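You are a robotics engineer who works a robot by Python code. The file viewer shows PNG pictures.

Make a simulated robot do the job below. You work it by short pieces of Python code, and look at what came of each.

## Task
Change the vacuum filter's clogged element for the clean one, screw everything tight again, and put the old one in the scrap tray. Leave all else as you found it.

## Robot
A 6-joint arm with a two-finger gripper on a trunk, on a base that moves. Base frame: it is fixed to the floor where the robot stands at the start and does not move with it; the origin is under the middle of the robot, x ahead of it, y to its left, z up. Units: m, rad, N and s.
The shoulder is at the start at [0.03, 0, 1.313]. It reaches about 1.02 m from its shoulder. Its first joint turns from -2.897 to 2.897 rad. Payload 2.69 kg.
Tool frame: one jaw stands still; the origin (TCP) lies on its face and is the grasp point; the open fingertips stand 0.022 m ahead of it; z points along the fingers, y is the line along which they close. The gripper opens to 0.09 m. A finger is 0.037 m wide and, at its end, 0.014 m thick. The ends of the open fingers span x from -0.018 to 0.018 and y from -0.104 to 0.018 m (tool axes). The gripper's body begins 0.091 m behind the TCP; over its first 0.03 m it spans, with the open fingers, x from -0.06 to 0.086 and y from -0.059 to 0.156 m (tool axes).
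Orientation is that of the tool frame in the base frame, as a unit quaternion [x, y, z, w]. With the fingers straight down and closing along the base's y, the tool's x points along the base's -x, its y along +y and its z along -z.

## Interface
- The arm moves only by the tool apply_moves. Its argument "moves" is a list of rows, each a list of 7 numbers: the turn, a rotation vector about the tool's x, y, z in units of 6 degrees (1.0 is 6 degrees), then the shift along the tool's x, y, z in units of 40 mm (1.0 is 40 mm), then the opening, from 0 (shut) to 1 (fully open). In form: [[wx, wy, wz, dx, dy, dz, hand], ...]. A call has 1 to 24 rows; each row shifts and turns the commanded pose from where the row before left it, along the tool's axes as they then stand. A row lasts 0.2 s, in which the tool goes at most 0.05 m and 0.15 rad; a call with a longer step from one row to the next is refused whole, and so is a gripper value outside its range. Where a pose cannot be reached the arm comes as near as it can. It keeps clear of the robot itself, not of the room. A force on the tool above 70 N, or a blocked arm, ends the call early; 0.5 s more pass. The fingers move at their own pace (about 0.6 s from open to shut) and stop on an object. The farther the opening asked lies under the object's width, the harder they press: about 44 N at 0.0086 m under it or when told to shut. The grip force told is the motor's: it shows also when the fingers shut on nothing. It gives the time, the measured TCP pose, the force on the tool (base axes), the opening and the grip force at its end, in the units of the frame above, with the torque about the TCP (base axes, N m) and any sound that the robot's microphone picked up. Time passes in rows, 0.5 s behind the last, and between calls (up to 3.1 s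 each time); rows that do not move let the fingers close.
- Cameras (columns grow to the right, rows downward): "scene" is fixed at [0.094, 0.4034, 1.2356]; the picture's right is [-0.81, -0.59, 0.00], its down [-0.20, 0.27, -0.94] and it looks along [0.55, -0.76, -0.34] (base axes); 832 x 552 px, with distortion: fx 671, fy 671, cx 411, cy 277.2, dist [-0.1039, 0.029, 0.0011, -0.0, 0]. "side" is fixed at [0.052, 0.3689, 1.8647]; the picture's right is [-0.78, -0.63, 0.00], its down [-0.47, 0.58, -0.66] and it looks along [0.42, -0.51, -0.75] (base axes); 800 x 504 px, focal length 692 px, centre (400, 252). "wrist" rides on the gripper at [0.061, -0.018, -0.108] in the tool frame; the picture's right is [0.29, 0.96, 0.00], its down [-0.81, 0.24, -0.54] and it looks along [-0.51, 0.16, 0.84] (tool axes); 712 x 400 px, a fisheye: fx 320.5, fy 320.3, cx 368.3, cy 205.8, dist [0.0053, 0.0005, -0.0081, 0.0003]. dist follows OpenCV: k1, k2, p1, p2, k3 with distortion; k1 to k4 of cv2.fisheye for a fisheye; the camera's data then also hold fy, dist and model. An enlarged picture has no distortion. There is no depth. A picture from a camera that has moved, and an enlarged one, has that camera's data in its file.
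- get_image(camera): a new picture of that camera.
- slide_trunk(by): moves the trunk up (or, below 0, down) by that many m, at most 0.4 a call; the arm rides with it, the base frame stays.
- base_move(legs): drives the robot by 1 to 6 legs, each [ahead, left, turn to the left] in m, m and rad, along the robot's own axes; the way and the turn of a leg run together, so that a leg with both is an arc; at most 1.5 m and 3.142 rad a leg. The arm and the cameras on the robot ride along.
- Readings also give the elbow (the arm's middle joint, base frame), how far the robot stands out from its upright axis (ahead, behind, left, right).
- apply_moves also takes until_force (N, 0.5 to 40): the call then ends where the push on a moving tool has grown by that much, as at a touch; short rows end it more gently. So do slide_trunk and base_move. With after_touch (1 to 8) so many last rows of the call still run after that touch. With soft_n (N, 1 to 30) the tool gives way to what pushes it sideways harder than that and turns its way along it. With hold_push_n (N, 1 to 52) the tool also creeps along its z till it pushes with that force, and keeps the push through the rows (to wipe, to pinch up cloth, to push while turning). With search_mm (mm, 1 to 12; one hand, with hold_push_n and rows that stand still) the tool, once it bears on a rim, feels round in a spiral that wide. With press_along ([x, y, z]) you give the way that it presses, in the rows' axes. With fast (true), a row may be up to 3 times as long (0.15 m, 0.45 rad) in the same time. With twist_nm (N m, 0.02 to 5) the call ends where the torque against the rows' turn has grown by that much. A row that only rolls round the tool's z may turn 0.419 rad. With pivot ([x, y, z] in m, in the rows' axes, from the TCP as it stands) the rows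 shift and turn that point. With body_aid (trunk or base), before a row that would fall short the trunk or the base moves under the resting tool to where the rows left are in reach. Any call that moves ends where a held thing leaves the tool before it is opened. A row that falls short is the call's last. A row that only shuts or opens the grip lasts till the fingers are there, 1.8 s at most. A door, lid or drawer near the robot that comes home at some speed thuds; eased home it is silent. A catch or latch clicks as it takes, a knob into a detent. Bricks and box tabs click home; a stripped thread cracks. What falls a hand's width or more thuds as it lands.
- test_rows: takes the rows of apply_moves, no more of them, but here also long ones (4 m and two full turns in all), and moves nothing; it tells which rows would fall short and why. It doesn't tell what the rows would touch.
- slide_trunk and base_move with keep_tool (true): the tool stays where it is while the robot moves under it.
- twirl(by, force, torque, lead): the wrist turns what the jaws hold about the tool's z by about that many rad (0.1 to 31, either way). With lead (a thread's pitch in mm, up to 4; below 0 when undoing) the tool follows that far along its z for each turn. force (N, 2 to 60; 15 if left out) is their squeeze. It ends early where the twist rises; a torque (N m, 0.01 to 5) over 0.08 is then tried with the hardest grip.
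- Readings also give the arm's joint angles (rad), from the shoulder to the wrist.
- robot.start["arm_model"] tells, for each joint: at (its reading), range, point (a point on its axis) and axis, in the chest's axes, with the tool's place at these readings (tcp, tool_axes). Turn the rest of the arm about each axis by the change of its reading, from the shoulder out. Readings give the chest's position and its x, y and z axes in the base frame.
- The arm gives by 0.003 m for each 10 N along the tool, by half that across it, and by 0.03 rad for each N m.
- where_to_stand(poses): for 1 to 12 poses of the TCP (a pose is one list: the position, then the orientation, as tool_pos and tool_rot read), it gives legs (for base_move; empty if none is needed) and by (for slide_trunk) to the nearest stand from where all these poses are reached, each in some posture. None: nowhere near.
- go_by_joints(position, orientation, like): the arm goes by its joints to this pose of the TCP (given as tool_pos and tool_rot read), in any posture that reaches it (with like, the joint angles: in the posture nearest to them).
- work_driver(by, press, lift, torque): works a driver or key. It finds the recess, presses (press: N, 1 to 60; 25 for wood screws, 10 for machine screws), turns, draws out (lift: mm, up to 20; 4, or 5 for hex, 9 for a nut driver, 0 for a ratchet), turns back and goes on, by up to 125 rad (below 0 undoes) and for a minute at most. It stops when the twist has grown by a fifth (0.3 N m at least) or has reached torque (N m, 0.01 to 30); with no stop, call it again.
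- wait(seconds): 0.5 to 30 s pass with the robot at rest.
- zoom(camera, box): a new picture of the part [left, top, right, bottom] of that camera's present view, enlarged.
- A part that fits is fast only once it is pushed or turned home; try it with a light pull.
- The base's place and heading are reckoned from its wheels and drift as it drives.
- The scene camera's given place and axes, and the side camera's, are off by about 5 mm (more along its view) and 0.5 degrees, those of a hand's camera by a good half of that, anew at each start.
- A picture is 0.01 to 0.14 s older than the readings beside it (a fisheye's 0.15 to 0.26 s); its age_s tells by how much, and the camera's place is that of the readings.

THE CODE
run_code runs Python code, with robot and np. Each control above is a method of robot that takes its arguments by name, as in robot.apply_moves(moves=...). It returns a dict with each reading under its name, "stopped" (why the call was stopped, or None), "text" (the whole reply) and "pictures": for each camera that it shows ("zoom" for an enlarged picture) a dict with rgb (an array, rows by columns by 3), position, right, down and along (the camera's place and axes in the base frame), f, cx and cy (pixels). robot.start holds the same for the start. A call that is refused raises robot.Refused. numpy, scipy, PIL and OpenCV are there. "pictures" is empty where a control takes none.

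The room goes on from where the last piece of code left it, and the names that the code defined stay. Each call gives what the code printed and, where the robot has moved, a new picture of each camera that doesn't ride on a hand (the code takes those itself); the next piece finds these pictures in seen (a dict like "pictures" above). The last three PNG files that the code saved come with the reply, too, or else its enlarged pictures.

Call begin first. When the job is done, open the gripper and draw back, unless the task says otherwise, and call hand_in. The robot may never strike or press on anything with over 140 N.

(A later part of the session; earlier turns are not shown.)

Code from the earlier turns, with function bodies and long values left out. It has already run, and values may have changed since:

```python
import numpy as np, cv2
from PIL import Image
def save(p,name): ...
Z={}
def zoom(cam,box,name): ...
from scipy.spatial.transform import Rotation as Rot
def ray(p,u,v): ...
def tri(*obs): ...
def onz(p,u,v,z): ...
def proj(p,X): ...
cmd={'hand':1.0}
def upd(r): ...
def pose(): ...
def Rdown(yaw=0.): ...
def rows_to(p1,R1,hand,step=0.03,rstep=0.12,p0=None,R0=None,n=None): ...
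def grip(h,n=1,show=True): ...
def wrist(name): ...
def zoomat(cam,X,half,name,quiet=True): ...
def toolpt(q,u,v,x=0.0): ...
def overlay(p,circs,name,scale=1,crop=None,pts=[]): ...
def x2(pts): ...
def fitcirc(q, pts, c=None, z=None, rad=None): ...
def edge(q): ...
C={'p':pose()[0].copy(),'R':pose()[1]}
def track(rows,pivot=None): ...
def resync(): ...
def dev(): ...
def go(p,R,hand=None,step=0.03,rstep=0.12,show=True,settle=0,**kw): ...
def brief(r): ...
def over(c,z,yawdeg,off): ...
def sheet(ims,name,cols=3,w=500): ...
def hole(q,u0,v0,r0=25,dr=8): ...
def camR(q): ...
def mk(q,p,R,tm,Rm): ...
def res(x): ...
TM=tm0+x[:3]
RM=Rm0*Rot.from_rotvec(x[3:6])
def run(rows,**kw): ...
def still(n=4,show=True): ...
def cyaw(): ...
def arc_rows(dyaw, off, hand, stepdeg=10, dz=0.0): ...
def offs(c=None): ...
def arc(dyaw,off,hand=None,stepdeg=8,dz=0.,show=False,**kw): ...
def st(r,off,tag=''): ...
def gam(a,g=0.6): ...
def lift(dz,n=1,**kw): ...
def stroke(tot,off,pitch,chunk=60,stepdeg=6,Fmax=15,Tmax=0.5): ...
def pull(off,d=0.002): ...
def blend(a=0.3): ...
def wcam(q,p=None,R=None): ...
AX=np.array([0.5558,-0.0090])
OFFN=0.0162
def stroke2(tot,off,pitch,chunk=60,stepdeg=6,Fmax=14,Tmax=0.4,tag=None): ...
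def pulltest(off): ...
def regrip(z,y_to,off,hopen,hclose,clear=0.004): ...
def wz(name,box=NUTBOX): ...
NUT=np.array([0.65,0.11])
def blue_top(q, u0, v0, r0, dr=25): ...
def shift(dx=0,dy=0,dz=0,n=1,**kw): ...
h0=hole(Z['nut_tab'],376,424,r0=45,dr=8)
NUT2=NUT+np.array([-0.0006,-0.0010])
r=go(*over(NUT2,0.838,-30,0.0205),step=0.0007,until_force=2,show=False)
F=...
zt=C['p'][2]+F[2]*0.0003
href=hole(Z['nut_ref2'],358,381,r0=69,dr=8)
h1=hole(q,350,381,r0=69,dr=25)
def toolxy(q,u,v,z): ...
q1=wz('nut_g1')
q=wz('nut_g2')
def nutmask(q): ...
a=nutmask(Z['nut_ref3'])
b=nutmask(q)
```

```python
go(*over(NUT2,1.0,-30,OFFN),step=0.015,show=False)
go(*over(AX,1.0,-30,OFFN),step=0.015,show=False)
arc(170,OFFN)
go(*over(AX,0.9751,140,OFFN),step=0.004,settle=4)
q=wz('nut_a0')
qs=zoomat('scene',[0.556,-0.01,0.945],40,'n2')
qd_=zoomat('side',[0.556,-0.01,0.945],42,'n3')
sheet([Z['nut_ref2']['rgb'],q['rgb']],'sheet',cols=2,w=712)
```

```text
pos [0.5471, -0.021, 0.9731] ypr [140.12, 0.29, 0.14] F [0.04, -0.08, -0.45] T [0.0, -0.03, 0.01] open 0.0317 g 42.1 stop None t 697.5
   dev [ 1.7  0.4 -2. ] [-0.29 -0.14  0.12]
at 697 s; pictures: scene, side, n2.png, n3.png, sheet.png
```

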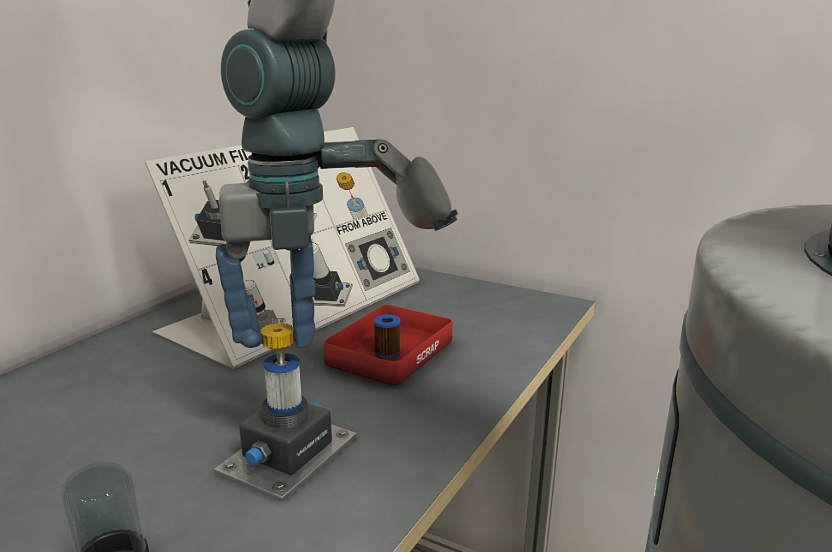

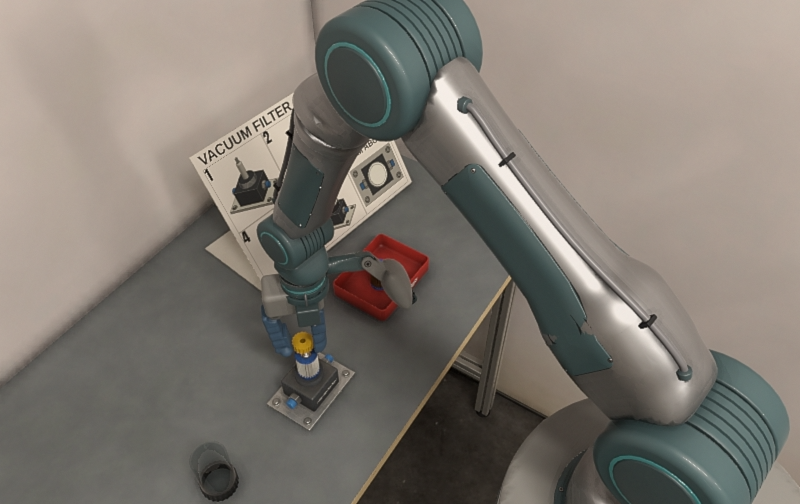

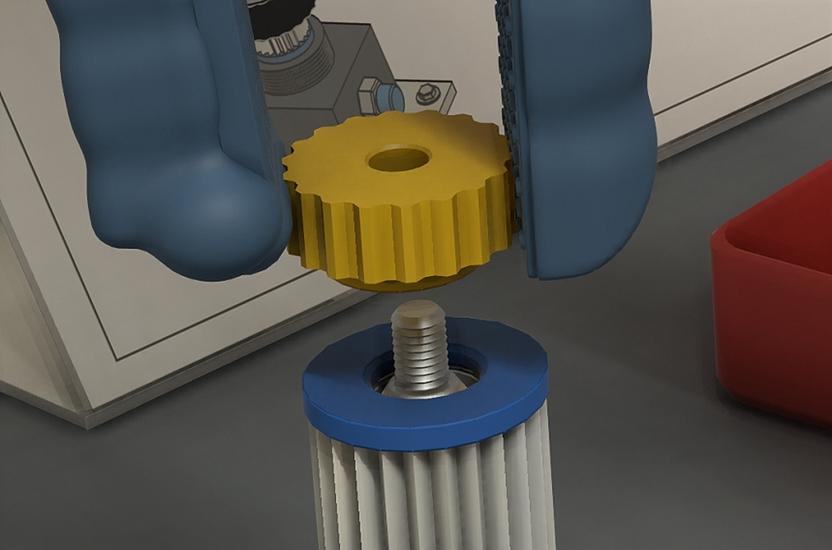

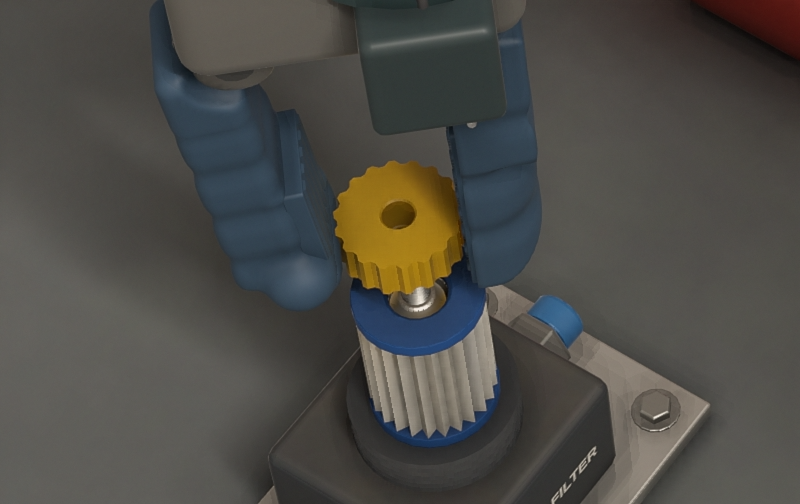

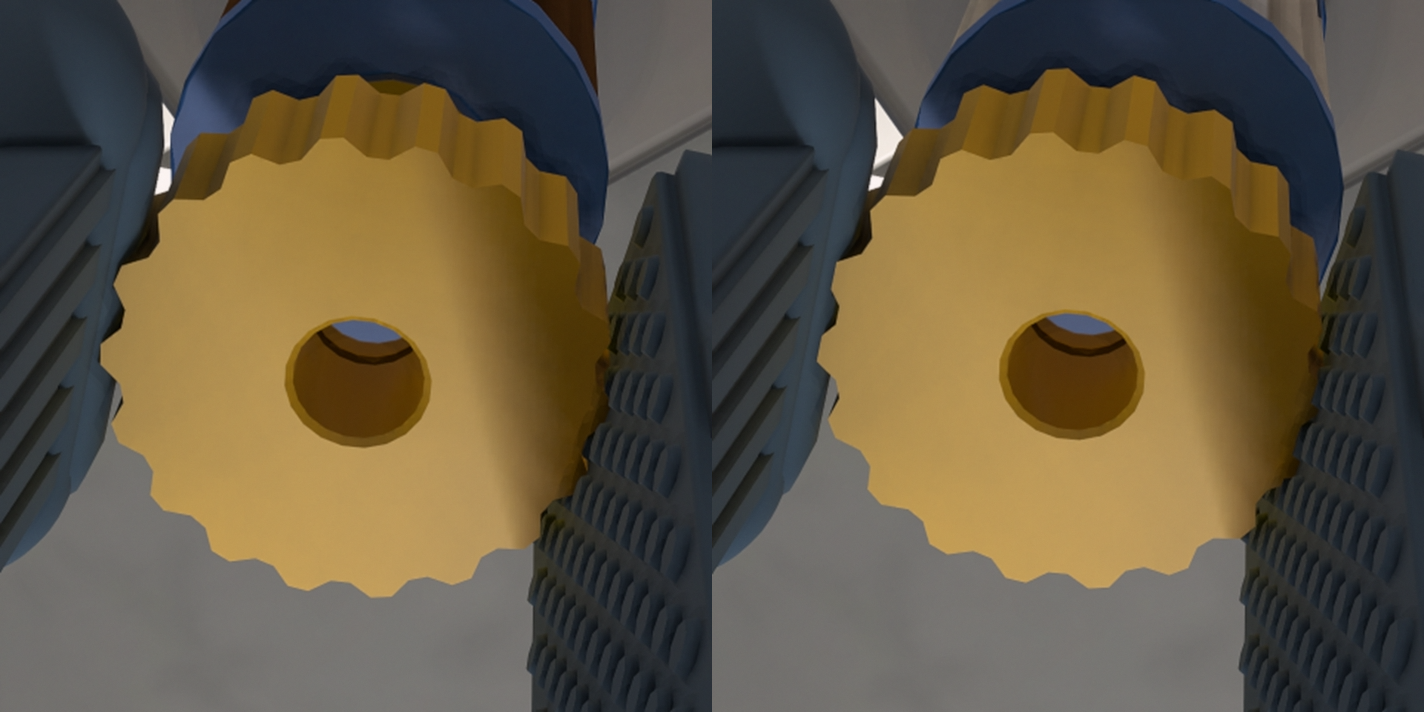

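```python
def ycent(q,u0,v0,rx,ry):
    # centre of the nut's top bore from the chamfer's outer outline, by enlarged view
    c=q['rgb'][int(v0-ry):int(v0+ry),int(u0-rx):int(u0+rx)]
    return cv2.resize(c,None,fx=8,fy=8,interpolation=cv2.INTER_CUBIC)
ims=[ycent(Z['n-60'],415,273,40,30),ycent(Z['n2'],398,157,40,30),ycent(Z['s1'],377,117,40,30),ycent(Z['n3'],398,214,40,30)]
for im in ims:
    cv2.drawMarker(im,(324,244),(255,0,0),cv2.MARKER_CROSS,600,1)
sheet(ims,'sheet',cols=2,w=640)
A=tri((Z['n-60'],415,273),(Z['s1'],377,117));B=tri((Z['n2'],398,157),(Z['n3'],398,214));print(A,B,(B[0]-A[0])*1000)
```

```text
(array([ 0.5555, -0.0098,  0.9455]), [0.0015, 0.0015]) (array([ 0.5574, -0.01  ,  0.9636]), [0.0016, 0.0016]) [ 1.9 -0.2 18.1]
at 697 s; pictures: sheet.png
```

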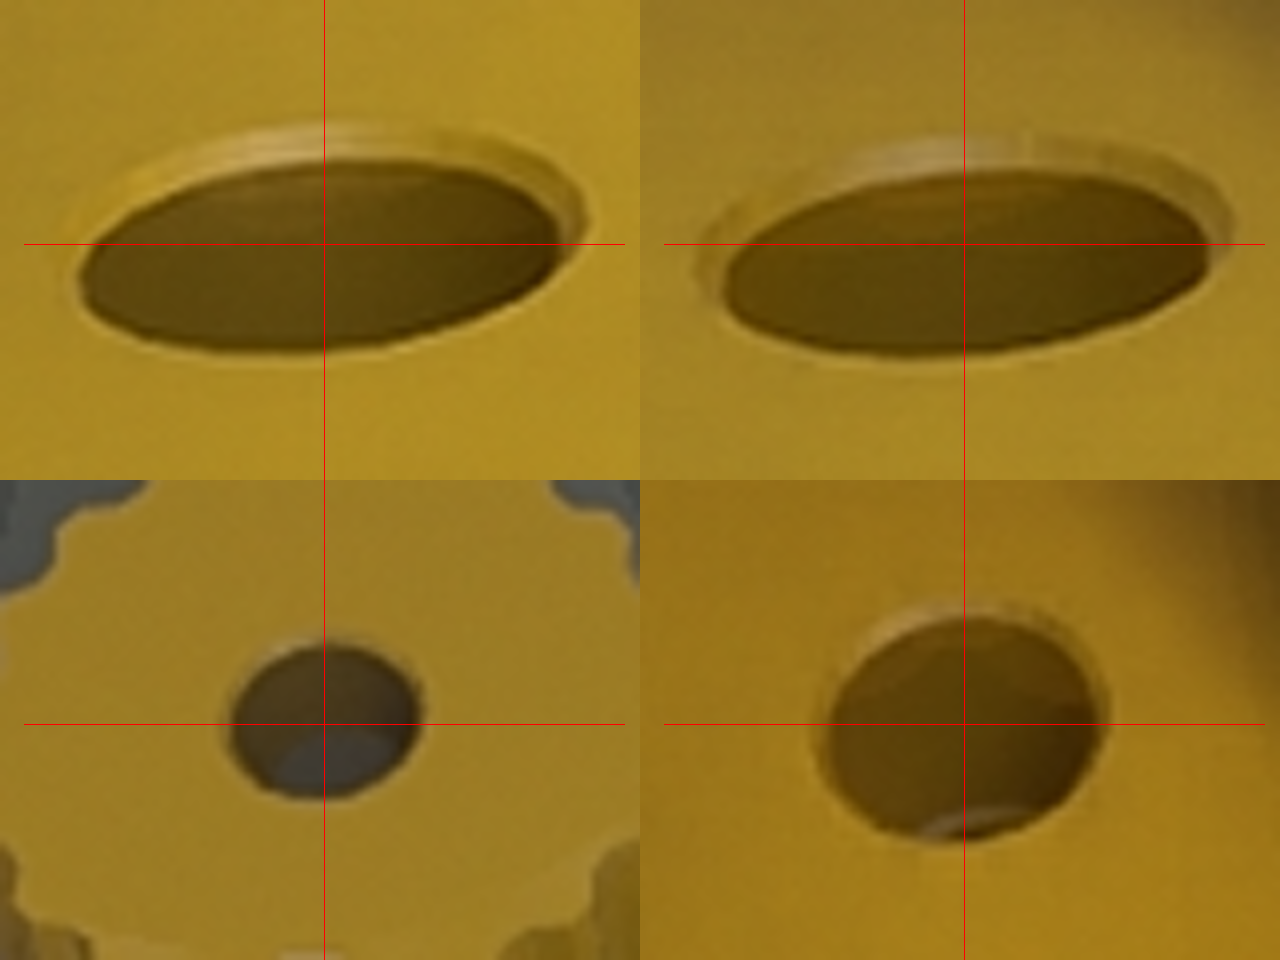

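```python
C['p']=C['p']+np.array([0.0018,-0.0001,-0.0015])
go(*over(AX,0.9715,140,OFFN),step=0.001,settle=4)
qs=zoomat('scene',[0.556,-0.01,0.945],40,'n2')
qd_=zoomat('side',[0.556,-0.01,0.945],42,'n3')
def darkc(q,u0,v0,r=45):
    g=q['rgb'].astype(float);sub=g[int(v0-r):int(v0+r),int(u0-r):int(u0+r)]
    s=cv2.GaussianBlur(sub[...,0].astype(np.float32),(0,0),0.7)
    ring=np.median(s);m=(s<0.78*ring).astype(np.uint8)
    n,lab,stt,cen=cv2.connectedComponentsWithStats(m)
    k=min([i for i in range(1,n) if stt[i,4]>100],key=lambda i:np.linalg.norm(cen[i]-r))
    return cen[k][0]+int(u0-r),cen[k][1]+int(v0-r),stt[k,4]
A=tri((Z['n-60'],*darkc(Z['n-60'],415,273)[:2]),(Z['s1'],*darkc(Z['s1'],377,117,25)[:2]))[0]
def nutoff():
    qs=zoomat('scene',[0.556,-0.01,0.945],40,'n2');qd=zoomat('side',[0.556,-0.01,0.945],42,'n3')
    X=A+[0,0,C['p'][2]-0.9552]
    a=darkc(qs,*proj(qs,X)[0]);b=darkc(qd,*proj(qd,X)[0],32)
    B=tri((qs,*a[:2]),(qd,*b[:2]));print(np.round(a,1),np.round(b,1),B[1],'nut offset mm',((B[0]-A)*1000).round(2));return B[0]-A
d=nutoff()
```

```text
pos [0.5443, -0.0207, 0.9725] ypr [140.01, 0.29, 0.14] F [-0.12, 0.26, -0.09] T [0.0, 0.02, -0.01] open 0.0317 g 43.1 stop None t 698.9
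   dev [-1.1  0.7  1. ] [-0.29 -0.14  0.01]
[ 406.4  172.5 1121. ] [403.  223.2 764. ] [0.0016, 0.0016] nut offset mm [-0.5  0.6 16.8]
at 699 s; pictures: scene, side, n2.png, n3.png
```

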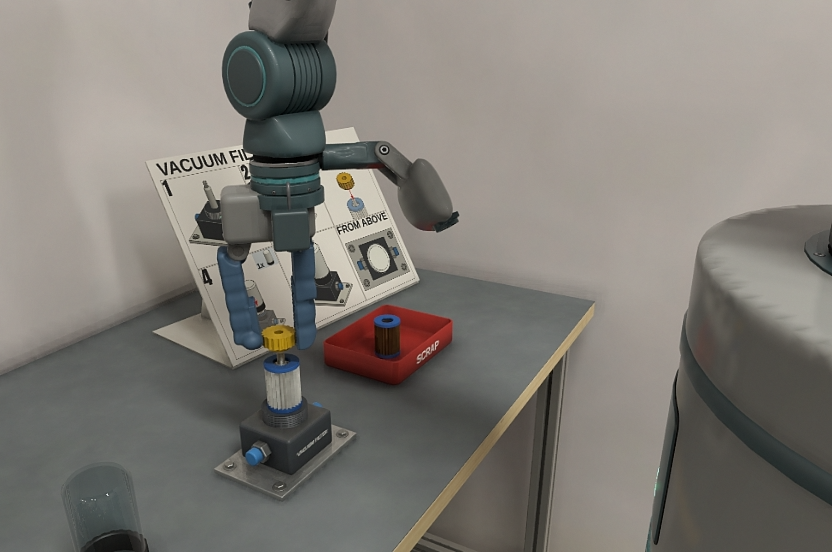

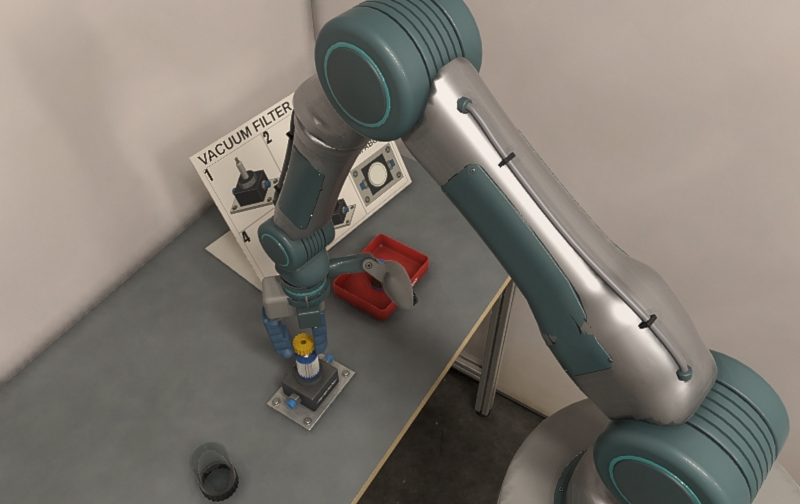

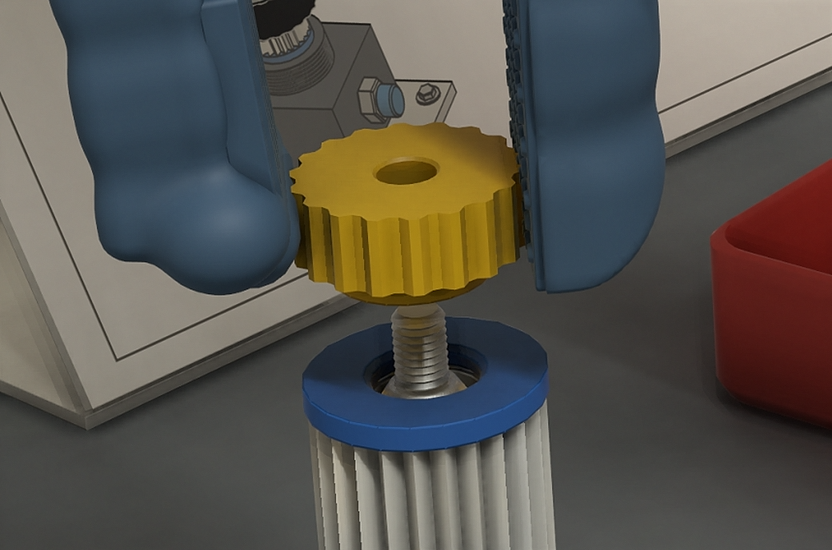

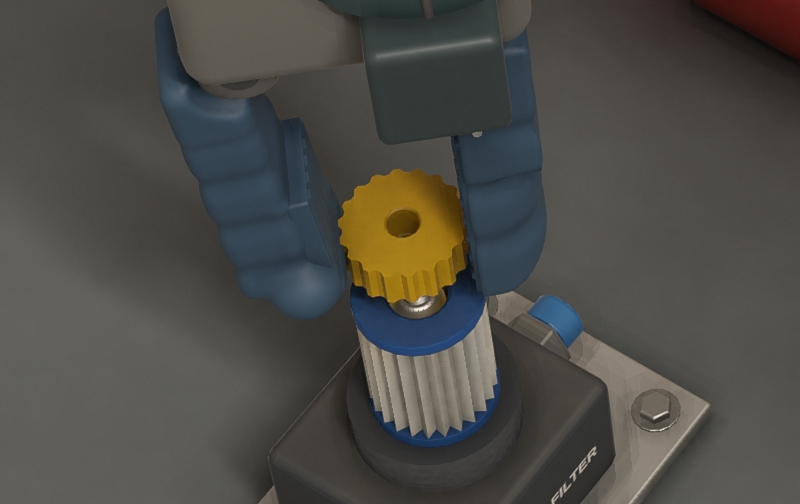

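```python
C['p']=C['p']+np.array([-0.0003,0.0003,0.0])
go(*over(AX,0.9700,140,OFFN),step=0.001,settle=2,show=False)
r=go(*over(AX,0.955,140,OFFN),step=0.0007,until_force=2.5,show=False)
F,_=st(still(4,show=False),OFFN,str(r['stopped'])[:20])
d=nutoff()
wz('nut_a1')
```

```text
stopped in row 17: t yaw c/m 140.0 140.0 z c/m 0.9602 0.9602 F [1.1, 0.4, -0.9] Ft [0.6, -1.0] Tax [-0.02, 0.04, -0.01] op 0.0317 g 42.5
[ 413.4  252.  1109. ] [408.5 249.3 749. ] [0.0016, 0.0016] nut offset mm [-0.2  0.1  3.8]
at 705 s; pictures: scene, side, n2.png, n3.png, nut_a1.png
```

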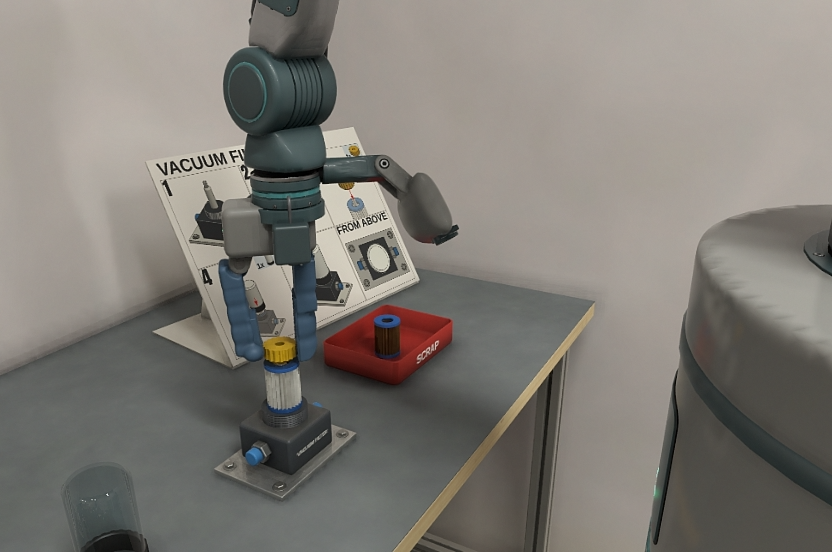

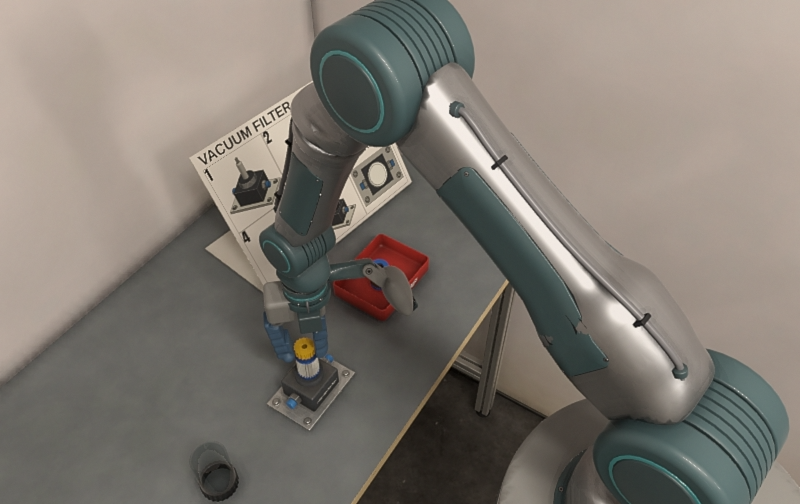

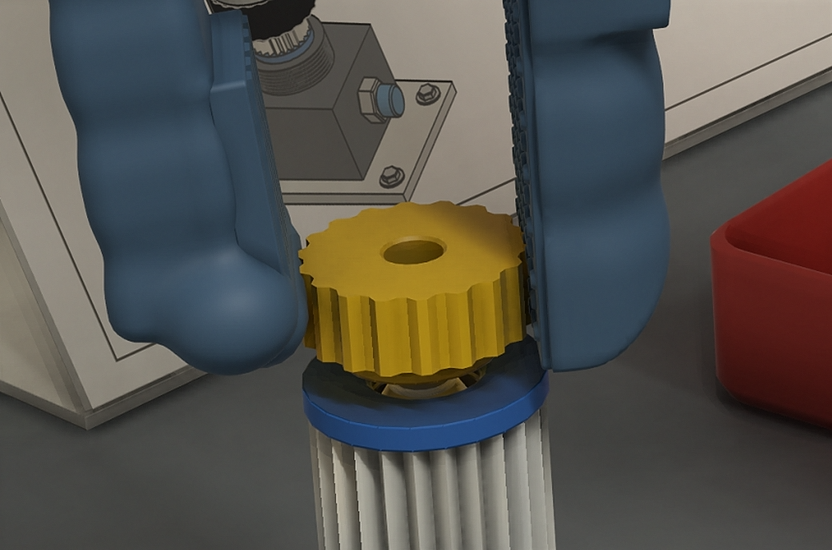

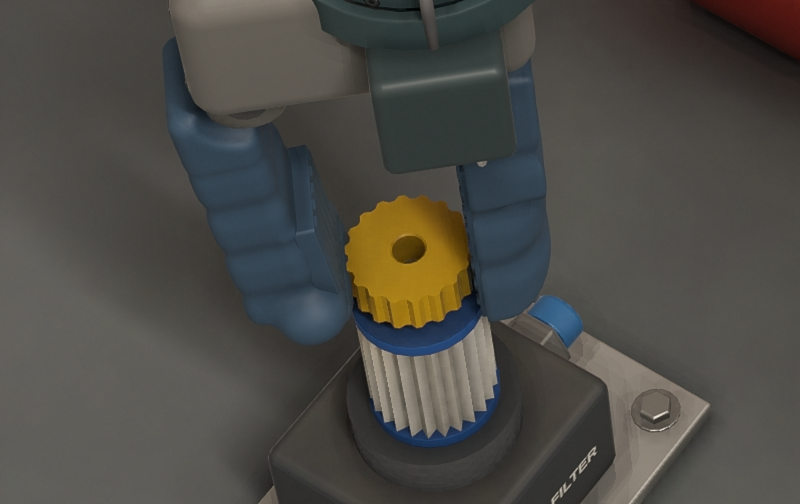

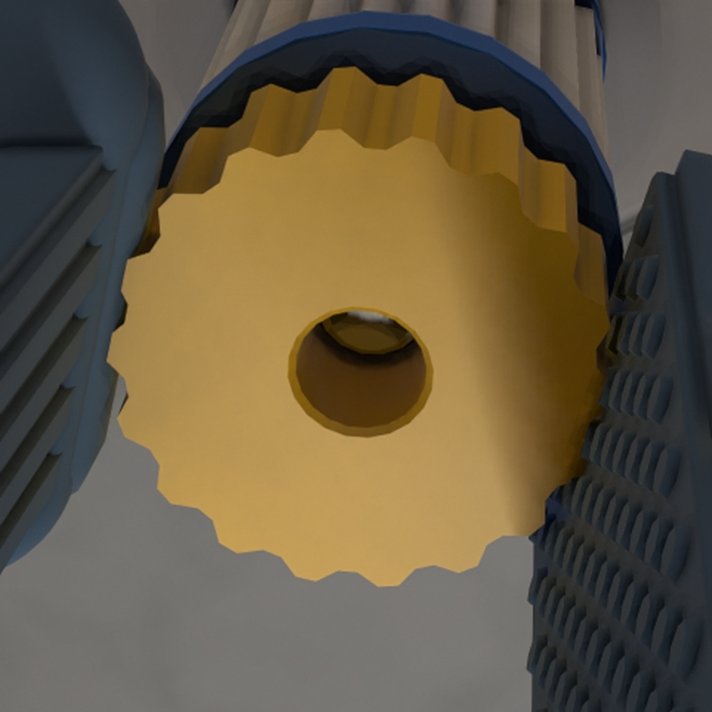

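```python
for i in range(5):
    lift(-0.0005);F,_=st(still(3,show=False),OFFN)
    if F[2]>2.5: break
on_turn=0
on_turn+=stroke2(-290,OFFN,0.00125,chunk=29,tag=0,Tmax=0.2)
z0=C['p'][2]
lift(0.003,3);F,_=st(still(4,show=False),OFFN,'pull')
d=nutoff()
lift(-0.002,2);st(still(3,show=False),OFFN)
```

```text
yaw c/m 140.0 140.0 z c/m 0.9597 0.9602 F [-0.8, -2.1, 0.6] Ft [0.8, 2.1] Tax [-0.07, 0.05, 0.02] op 0.0317 g 42.5
 yaw c/m 140.0 140.0 z c/m 0.9592 0.9602 F [-2.1, -2.3, 3.7] Ft [-0.1, 3.1] Tax [-0.09, 0.08, -0.02] op 0.0317 g 42.6
-29 yaw c/m 111.0 111.3 z c/m 0.9591 0.9595 F [-0.3, -0.2, 3.5] Ft [0.1, 0.3] Tax [-0.16, 0.16, -0.03] op 0.0317 g 42.9
-58 yaw c/m 82.0 82.1 z c/m 0.9590 0.9584 F [2.3, -1.2, 0.5] Ft [0.8, -2.4] Tax [-0.03, 0.03, 0.01] op 0.0317 g 42.5
-87 yaw c/m 53.0 53.0 z c/m 0.9589 0.9583 F [2.4, -1.6, 2.7] Ft [-0.2, -2.9] Tax [0.05, 0.0, 0.04] op 0.0317 g 42.5
-116 yaw c/m 24.0 24.1 z c/m 0.9588 0.9595 F [3.6, -3.6, 2.6] Ft [-1.8, -4.8] Tax [-0.03, 0.01, 0.01] op 0.0317 g 42.6
-145 yaw c/m -5.0 -4.6 z c/m 0.9587 0.9593 F [3.3, -3.8, 1.0] Ft [-3.6, -3.6] Tax [0.01, 0.01, 0.02] op 0.0317 g 42.4
-174 yaw c/m -34.0 -33.7 z c/m 0.9586 0.9589 F [1.7, -5.2, 0.9] Ft [-4.3, -3.3] Tax [-0.01, -0.01, 0.04] op 0.0317 g 42.3
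-203 yaw c/m -63.0 -62.5 z c/m 0.9585 0.9593 F [1.6, -5.2, 0.8] Ft [-5.4, -1.0] Tax [-0.13, 0.13, 0.01] op 0.0317 g 42.3
-232 yaw c/m -92.0 -91.8 z c/m 0.9584 0.9598 F [1.1, -5.0, 0.3] Ft [-5.0, 1.2] Tax [-0.04, 0.01, 0.01] op 0.0317 g 42.3
-261 yaw c/m -121.0 -120.7 z c/m 0.9583 0.9591 F [-0.3, -3.2, 1.1] Ft [-2.9, 1.3] Tax [-0.06, -0.03, 0.04] op 0.0317 g 42.3
-290 yaw c/m -150.0 -149.8 z c/m 0.9582 0.9591 F [-2.3, -2.4, 3.4] Ft [-3.1, 0.9] Tax [-0.06, -0.06, -0.0] op 0.0317 g 42.7
pull yaw c/m -150.0 -149.8 z c/m 0.9612 0.9591 F [-1.2, -2.3, -4.5] Ft [-2.2, 1.3] Tax [0.0, -0.0, -0.03] op 0.0317 g 42.1
Traceback (most recent call last):
  File "code60", line 9, in <module>
    d=nutoff()
  File "code58", line 17, in nutoff
    a=darkc(qs,*proj(qs,X)[0]);b=darkc(qd,*proj(qd,X)[0],32)
  File "code58", line 11, in darkc
    k=min([i for i in range(1,n) if stt[i,4]>100],key=lambda i:np.linalg.norm(cen[i]-r))
ValueError: min() iterable argument is empty
at 728 s; pictures: scene, side, n2.png, n3.png
```

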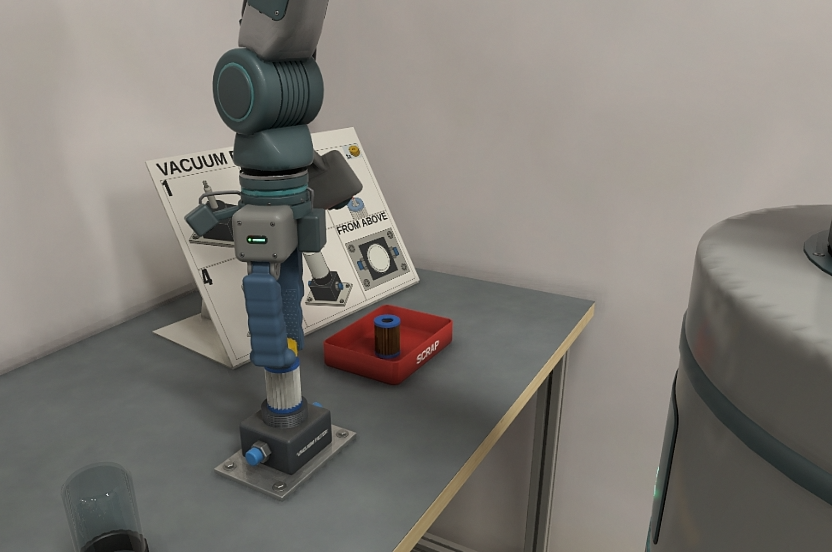

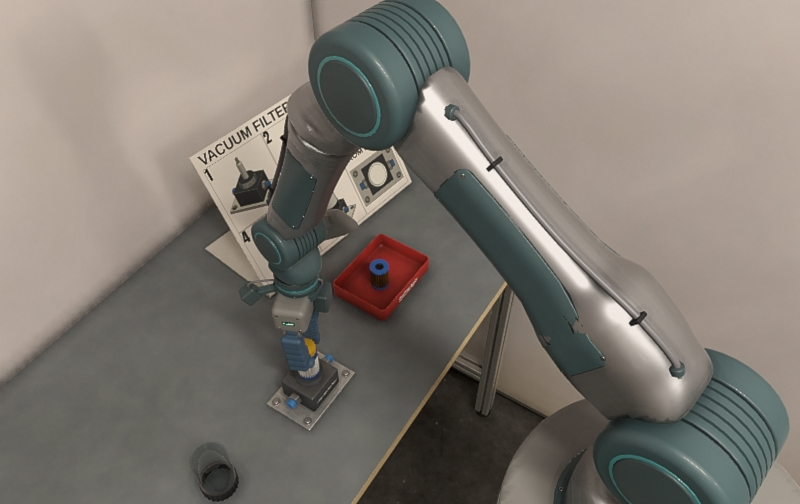

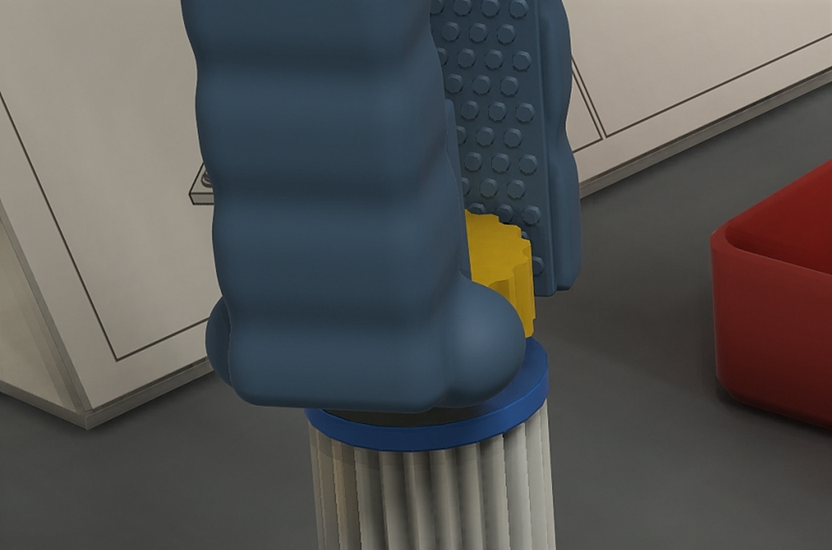

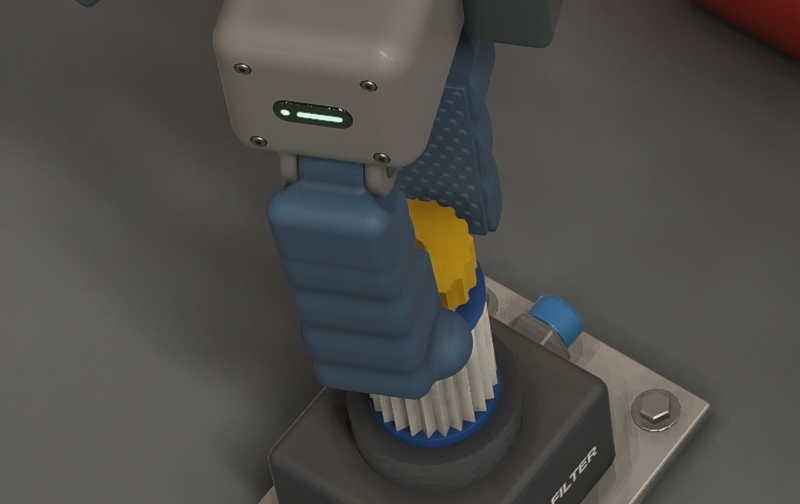

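```python
lift(-0.002,2);st(still(3,show=False),OFFN)
AX=AX+np.array([0.0002,-0.0004])
regrip(0.9585,140,OFFN,0.52,[0.37,0.26])
d=nutoff()
on_turn+=stroke2(-290,OFFN,0.00125,chunk=58,tag=on_turn,Tmax=0.15)
regrip(0.9575,140,OFFN,0.52,[0.37,0.26])
d=nutoff()
```

```text
yaw c/m -150.0 -149.6 z c/m 0.9592 0.9591 F [-1.8, -2.0, -2.4] Ft [-2.6, 0.8] Tax [-0.02, -0.04, -0.04] op 0.0317 g 41.9
mean dev [-0.42  0.28 -0.55]
grip yaw c/m 140.0 140.3 z c/m 0.9585 0.9585 F [1.1, 0.1, 0.7] Ft [0.8, -0.8] Tax [0.01, -0.07, 0.01] op 0.0311 g 43.3
[ 413.8  258.2 1124. ] [408.9 251.5 753. ] [0.0016, 0.0016] nut offset mm [-0.2  0.1  2.8]
-348 yaw c/m 82.0 82.5 z c/m 0.9583 0.9584 F [1.5, -1.4, 1.0] Ft [1.1, -1.6] Tax [-0.11, -0.04, 0.02] op 0.0311 g 43.2
-406 yaw c/m 24.0 24.2 z c/m 0.9581 0.9586 F [0.5, -3.4, 0.8] Ft [0.9, -3.3] Tax [-0.16, 0.04, 0.04] op 0.0311 g 43.5
-464 yaw c/m -34.0 -33.5 z c/m 0.9579 0.9581 F [0.2, -2.0, 0.8] Ft [-1.3, -1.5] Tax [-0.16, 0.24, 0.04] op 0.0311 g 43.3
-522 yaw c/m -92.0 -91.6 z c/m 0.9577 0.9576 F [-1.8, -0.2, 1.2] Ft [-0.2, -1.8] Tax [0.12, 0.35, 0.03] op 0.0311 g 42.5
-580 yaw c/m -150.0 -149.7 z c/m 0.9575 0.9573 F [-0.5, 0.3, 0.7] Ft [-0.3, -0.5] Tax [-0.04, 0.0, -0.0] op 0.0311 g 42.7
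mean dev [-0.28  0.22  0.2 ]
grip yaw c/m 140.0 140.4 z c/m 0.9575 0.9562 F [1.9, 0.3, 0.2] Ft [1.3, -1.4] Tax [-0.19, 0.2, 0.03] op 0.032 g 38.1
[ 414.3  264.4 1135. ] [409.2 253.4 764. ] [0.0016, 0.0016] nut offset mm [-0.1  0.1  1.7]
at 776 s; pictures: scene, side, n2.png, n3.png
```

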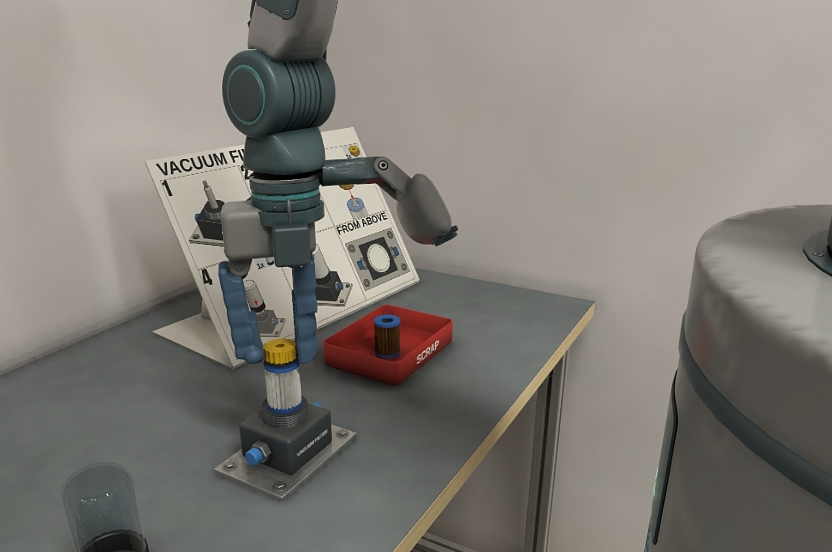

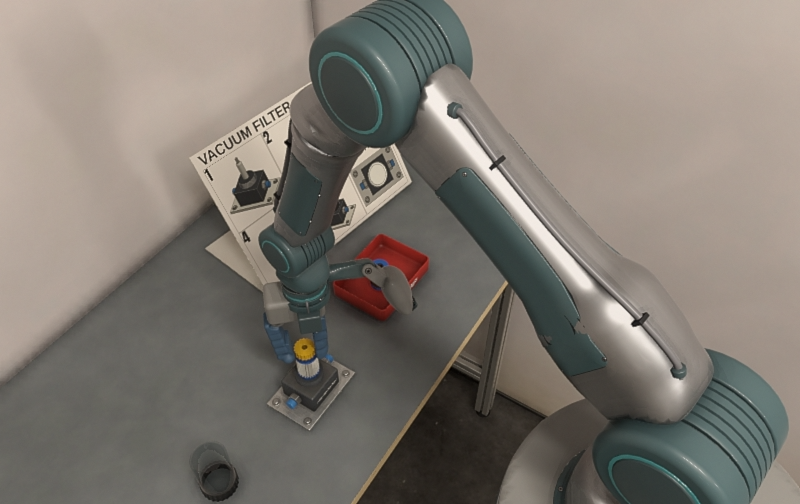

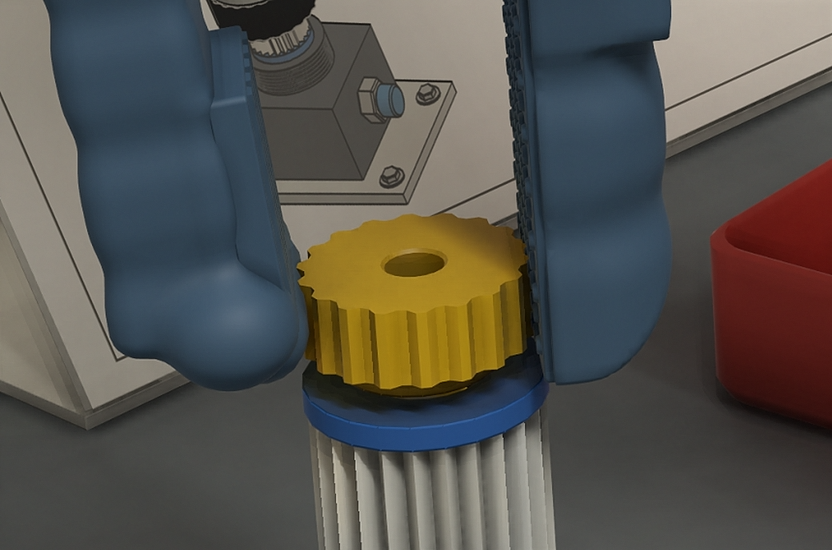

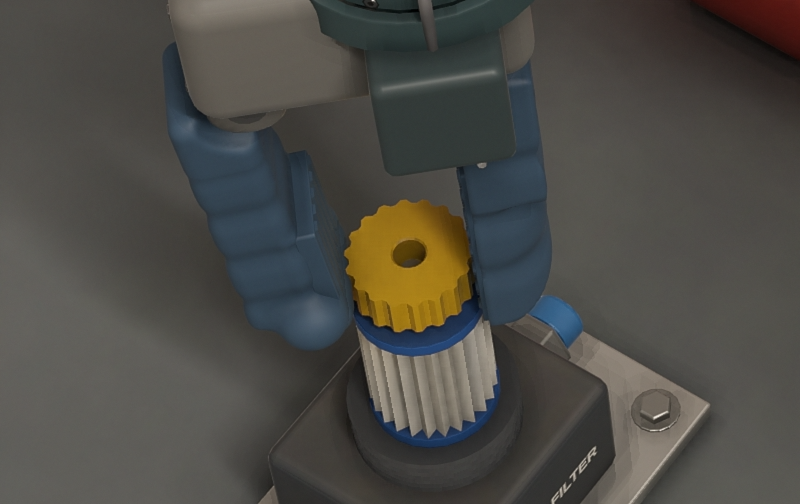

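```python
on_turn+=stroke2(-290,OFFN,0.00125,chunk=58,tag=on_turn,Tmax=0.12)
regrip(0.9566,140,OFFN,0.52,[0.37,0.22])
d=nutoff()
on_turn+=stroke2(-130,OFFN,0.00125,chunk=26,tag=on_turn,Tmax=0.1)
def tq(off,n=3):
    Ts=[]
    for i in range(n):
        r=run([[0,0,0,0,0,0,cmd['hand']]]*2)
        F=np.array(r.get('mean force') or r['contact_force']);p,R=pose()
        Ts.append(np.array(r['ft_torque'])+np.cross(R.apply([0,off,0]),F))
    return np.mean(Ts,0),F,r
def snug(off,pitch,Tgoal,step,maxdeg,turn0):
    done=0
    while done<maxdeg:
        h=cmd['hand']
        r=run(arc_rows(-step,off,h,stepdeg=2.5,dz=-pitch*step/360),pivot=[0,-off,0]);done+=step
        T_,F,r2=tq(off)
        my=np.degrees((pose()[1]*Rot.from_quat([0,1,0,0]).inv()).as_euler('ZYX')[0])
        ex=[l for l in (r['text']+'\n'+r2['text']).split('\n') if not l.startswith(('clock','tool_pos','tool_rot','contact_force','ft_torque','opening','grasp_force','joint angles','elbow','trunk travel','robot x','stands out','chest ','at ','mean force','joints allow'))]
        print(turn0-done,'yaw %.1f %.1f'%(cyaw(),my),'Tz %.3f'%T_[2],'F',F.round(1),r2['opening'],*ex)
        if T_[2]>=Tgoal or r['stopped'] or ex: break
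    return -done
on_turn+=snug(OFFN,0.00125,0.13,5,110,on_turn)
```

```text
-638 yaw c/m 82.0 82.3 z c/m 0.9573 0.9573 F [2.8, -1.1, -0.3] Ft [0.7, -2.9] Tax [-0.09, 0.14, -0.02] op 0.032 g 38.9
-696 yaw c/m 24.0 24.2 z c/m 0.9571 0.9557 F [3.2, -1.6, 0.2] Ft [-2.3, -2.8] Tax [0.02, 0.0, 0.01] op 0.032 g 38.3
-754 yaw c/m -34.0 -33.6 z c/m 0.9569 0.9567 F [3.0, -3.3, -0.3] Ft [-4.3, -1.1] Tax [-0.04, 0.0, 0.03] op 0.032 g 38.5
-812 yaw c/m -92.0 -91.8 z c/m 0.9567 0.9567 F [1.0, -2.6, 0.1] Ft [-2.6, 1.1] Tax [-0.01, 0.02, 0.02] op 0.032 g 38.0
-870 yaw c/m -150.0 -149.7 z c/m 0.9565 0.9563 F [-0.3, -0.8, -0.2] Ft [-0.7, 0.5] Tax [-0.02, -0.05, -0.03] op 0.032 g 37.5
mean dev [-0.28  0.2  -0.13]
grip yaw c/m 140.0 140.1 z c/m 0.9566 0.9559 F [0.1, -0.2, 1.2] Ft [0.3, 0.1] Tax [-0.33, 0.23, -0.02] op 0.0317 g 38.2
[ 414.7  270.6 1134. ] [409.4 255.6 755. ] [0.0016, 0.0016] nut offset mm [-0.1  0.1  0.7]
-896 yaw c/m 114.0 114.1 z c/m 0.9565 0.9568 F [1.7, 1.4, 0.6] Ft [-0.5, -2.1] Tax [-0.18, 0.24, 0.0] op 0.0317 g 38.5
-922 yaw c/m 88.0 88.2 z c/m 0.9564 0.9563 F [0.4, -0.5, 0.9] Ft [0.5, -0.5] Tax [-0.12, 0.23, -0.04] op 0.0317 g 38.7
-948 yaw c/m 62.0 62.1 z c/m 0.9563 0.9556 F [1.8, -1.2, 0.2] Ft [0.2, -2.1] Tax [-0.01, 0.21, -0.01] op 0.0317 g 38.1
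-974 yaw c/m 36.0 36.5 z c/m 0.9562 0.9561 F [3.8, -3.9, -0.1] Ft [-0.7, -5.4] Tax [0.05, -0.02, 0.02] op 0.0317 g 38.6
-1000 yaw c/m 10.0 10.6 z c/m 0.9561 0.9557 F [2.2, -2.8, -0.2] Ft [-1.7, -3.2] Tax [0.04, -0.01, -0.05] op 0.0317 g 38.5
-1005 yaw 5.0 5.3 Tz 0.004 F [ 3.7 -3.6  0. ] 0.0317
-1010 yaw -0.0 0.3 Tz 0.025 F [ 1.5 -3.2 -0.2] 0.0317
-1015 yaw -5.0 -4.5 Tz -0.002 F [ 1.8 -3.4 -0.1] 0.0317
-1020 yaw -10.0 -9.5 Tz 0.017 F [ 1.1 -3.5  0.1] 0.0317
-1025 yaw -15.0 -14.5 Tz 0.035 F [ 1.4 -3.9  0.4] 0.0317
-1030 yaw -20.0 -19.5 Tz 0.022 F [ 3.3 -3.9  0. ] 0.0317
-1035 yaw -25.0 -24.4 Tz 0.043 F [ 0.7 -3.7  0.1] 0.0317
-1040 yaw -30.0 -29.4 Tz 0.043 F [ 0.8 -3.7 -0.2] 0.0317
-1045 yaw -35.0 -34.4 Tz 0.061 F [ 0.6 -4.1  0. ] 0.0317
-1050 yaw -40.0 -39.6 Tz 0.049 F [-1.1 -2.4  0.2] 0.0317
-1055 yaw -45.0 -44.4 Tz 0.052 F [ 1.4 -1.5  0.1] 0.0317
-1060 yaw -50.0 -49.5 Tz 0.052 F [-0.9 -2.4  0.2] 0.0317
-1065 yaw -55.0 -54.5 Tz 0.070 F [-0.3 -4.4 -0.3] 0.0317
-1070 yaw -60.0 -59.4 Tz 0.031 F [-0.1 -4.7  0.1] 0.0317
-1075 yaw -65.0 -64.5 Tz 0.065 F [-1.  -3.6 -0.4] 0.0317
-1080 yaw -70.0 -69.4 Tz 0.062 F [ 0.6 -3.3  0.2] 0.0317
-1085 yaw -75.0 -74.3 Tz 0.072 F [-1.4 -2.9 -0.2] 0.0317
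-1090 yaw -80.0 -79.4 Tz 0.093 F [-1.6 -4.   0.1] 0.0317
-1095 yaw -85.0 -84.4 Tz 0.047 F [-2.1 -2.   0.2] 0.0314
-1100 yaw -90.0 -89.7 Tz 0.081 F [-1.  -0.6  0.2] 0.0314
-1105 yaw -95.0 -94.5 Tz 0.099 F [-1.2 -0.4 -0.1] 0.0314
-1110 yaw -100.0 -99.4 Tz 0.111 F [-2.  -0.3 -0.2] 0.0314
at 866 s; pictures: scene, side, n2.png, n3.png
```

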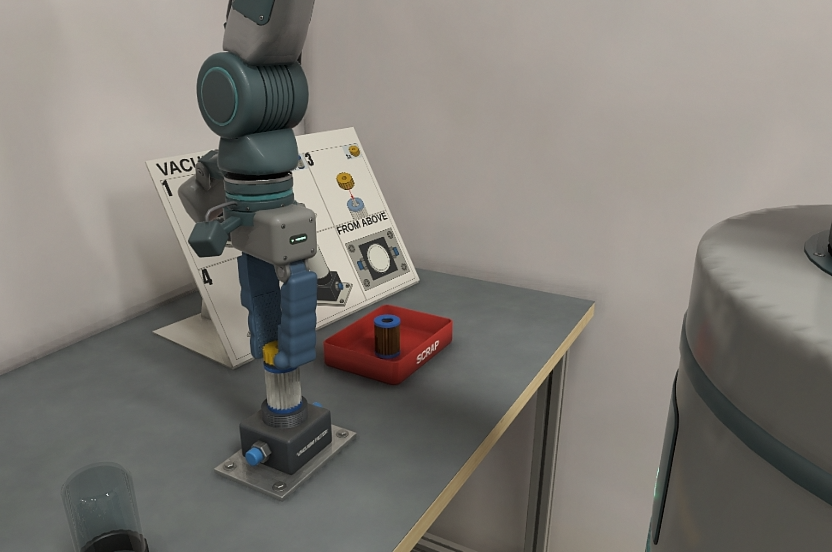

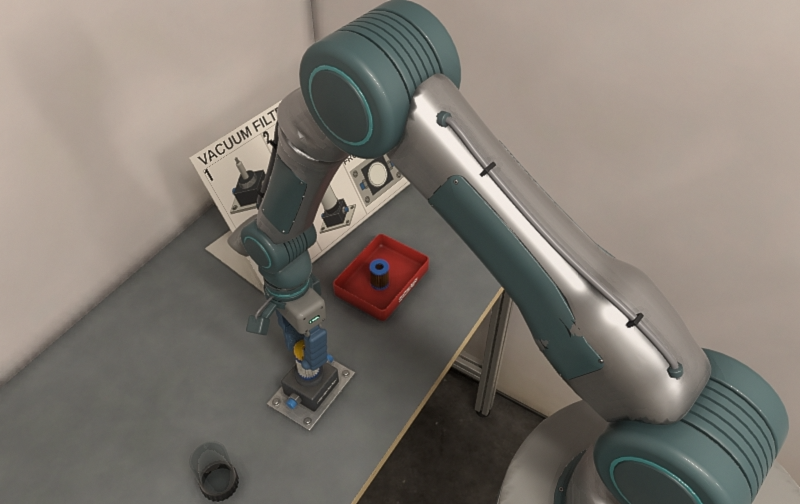

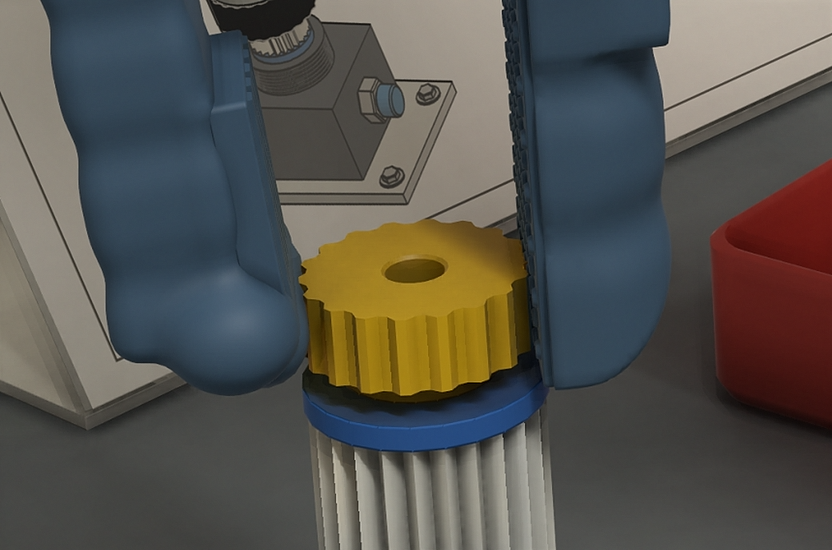

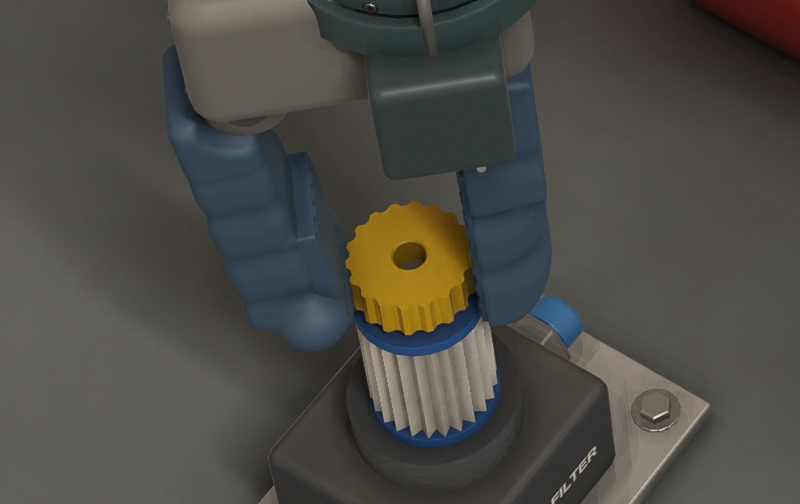

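```python
on_turn+=snug(OFFN,0.00125,0.19,4,56,on_turn)
q=wz('nut_t')
```

```text
-1114 yaw -104.0 -103.6 Tz 0.072 F [-1.7  1.8 -0.2] 0.0314
-1118 yaw -108.0 -107.5 Tz 0.110 F [-1.6  1.7  0.3] 0.0314
-1122 yaw -112.0 -111.4 Tz 0.125 F [0.4 1.5 0.2] 0.0314
-1126 yaw -116.0 -115.8 Tz 0.149 F [1.7 2.4 0. ] 0.0314
-1130 yaw -120.0 -119.6 Tz 0.160 F [ 0.8  1.9 -0.3] 0.0314
-1134 yaw -124.0 -123.6 Tz 0.182 F [-1.7  2.1  0.2] 0.0314
-1138 yaw -128.0 -127.7 Tz 0.165 F [-2.2  2.1 -0.2] 0.0314
-1142 yaw -132.0 -131.6 Tz 0.148 F [ 0.9 -0.5  0. ] 0.0314
-1146 yaw -136.0 -135.7 Tz 0.191 F [ 2.7  0.3 -0.3] 0.0314
at 886 s; pictures: scene, side, nut_t.png
```

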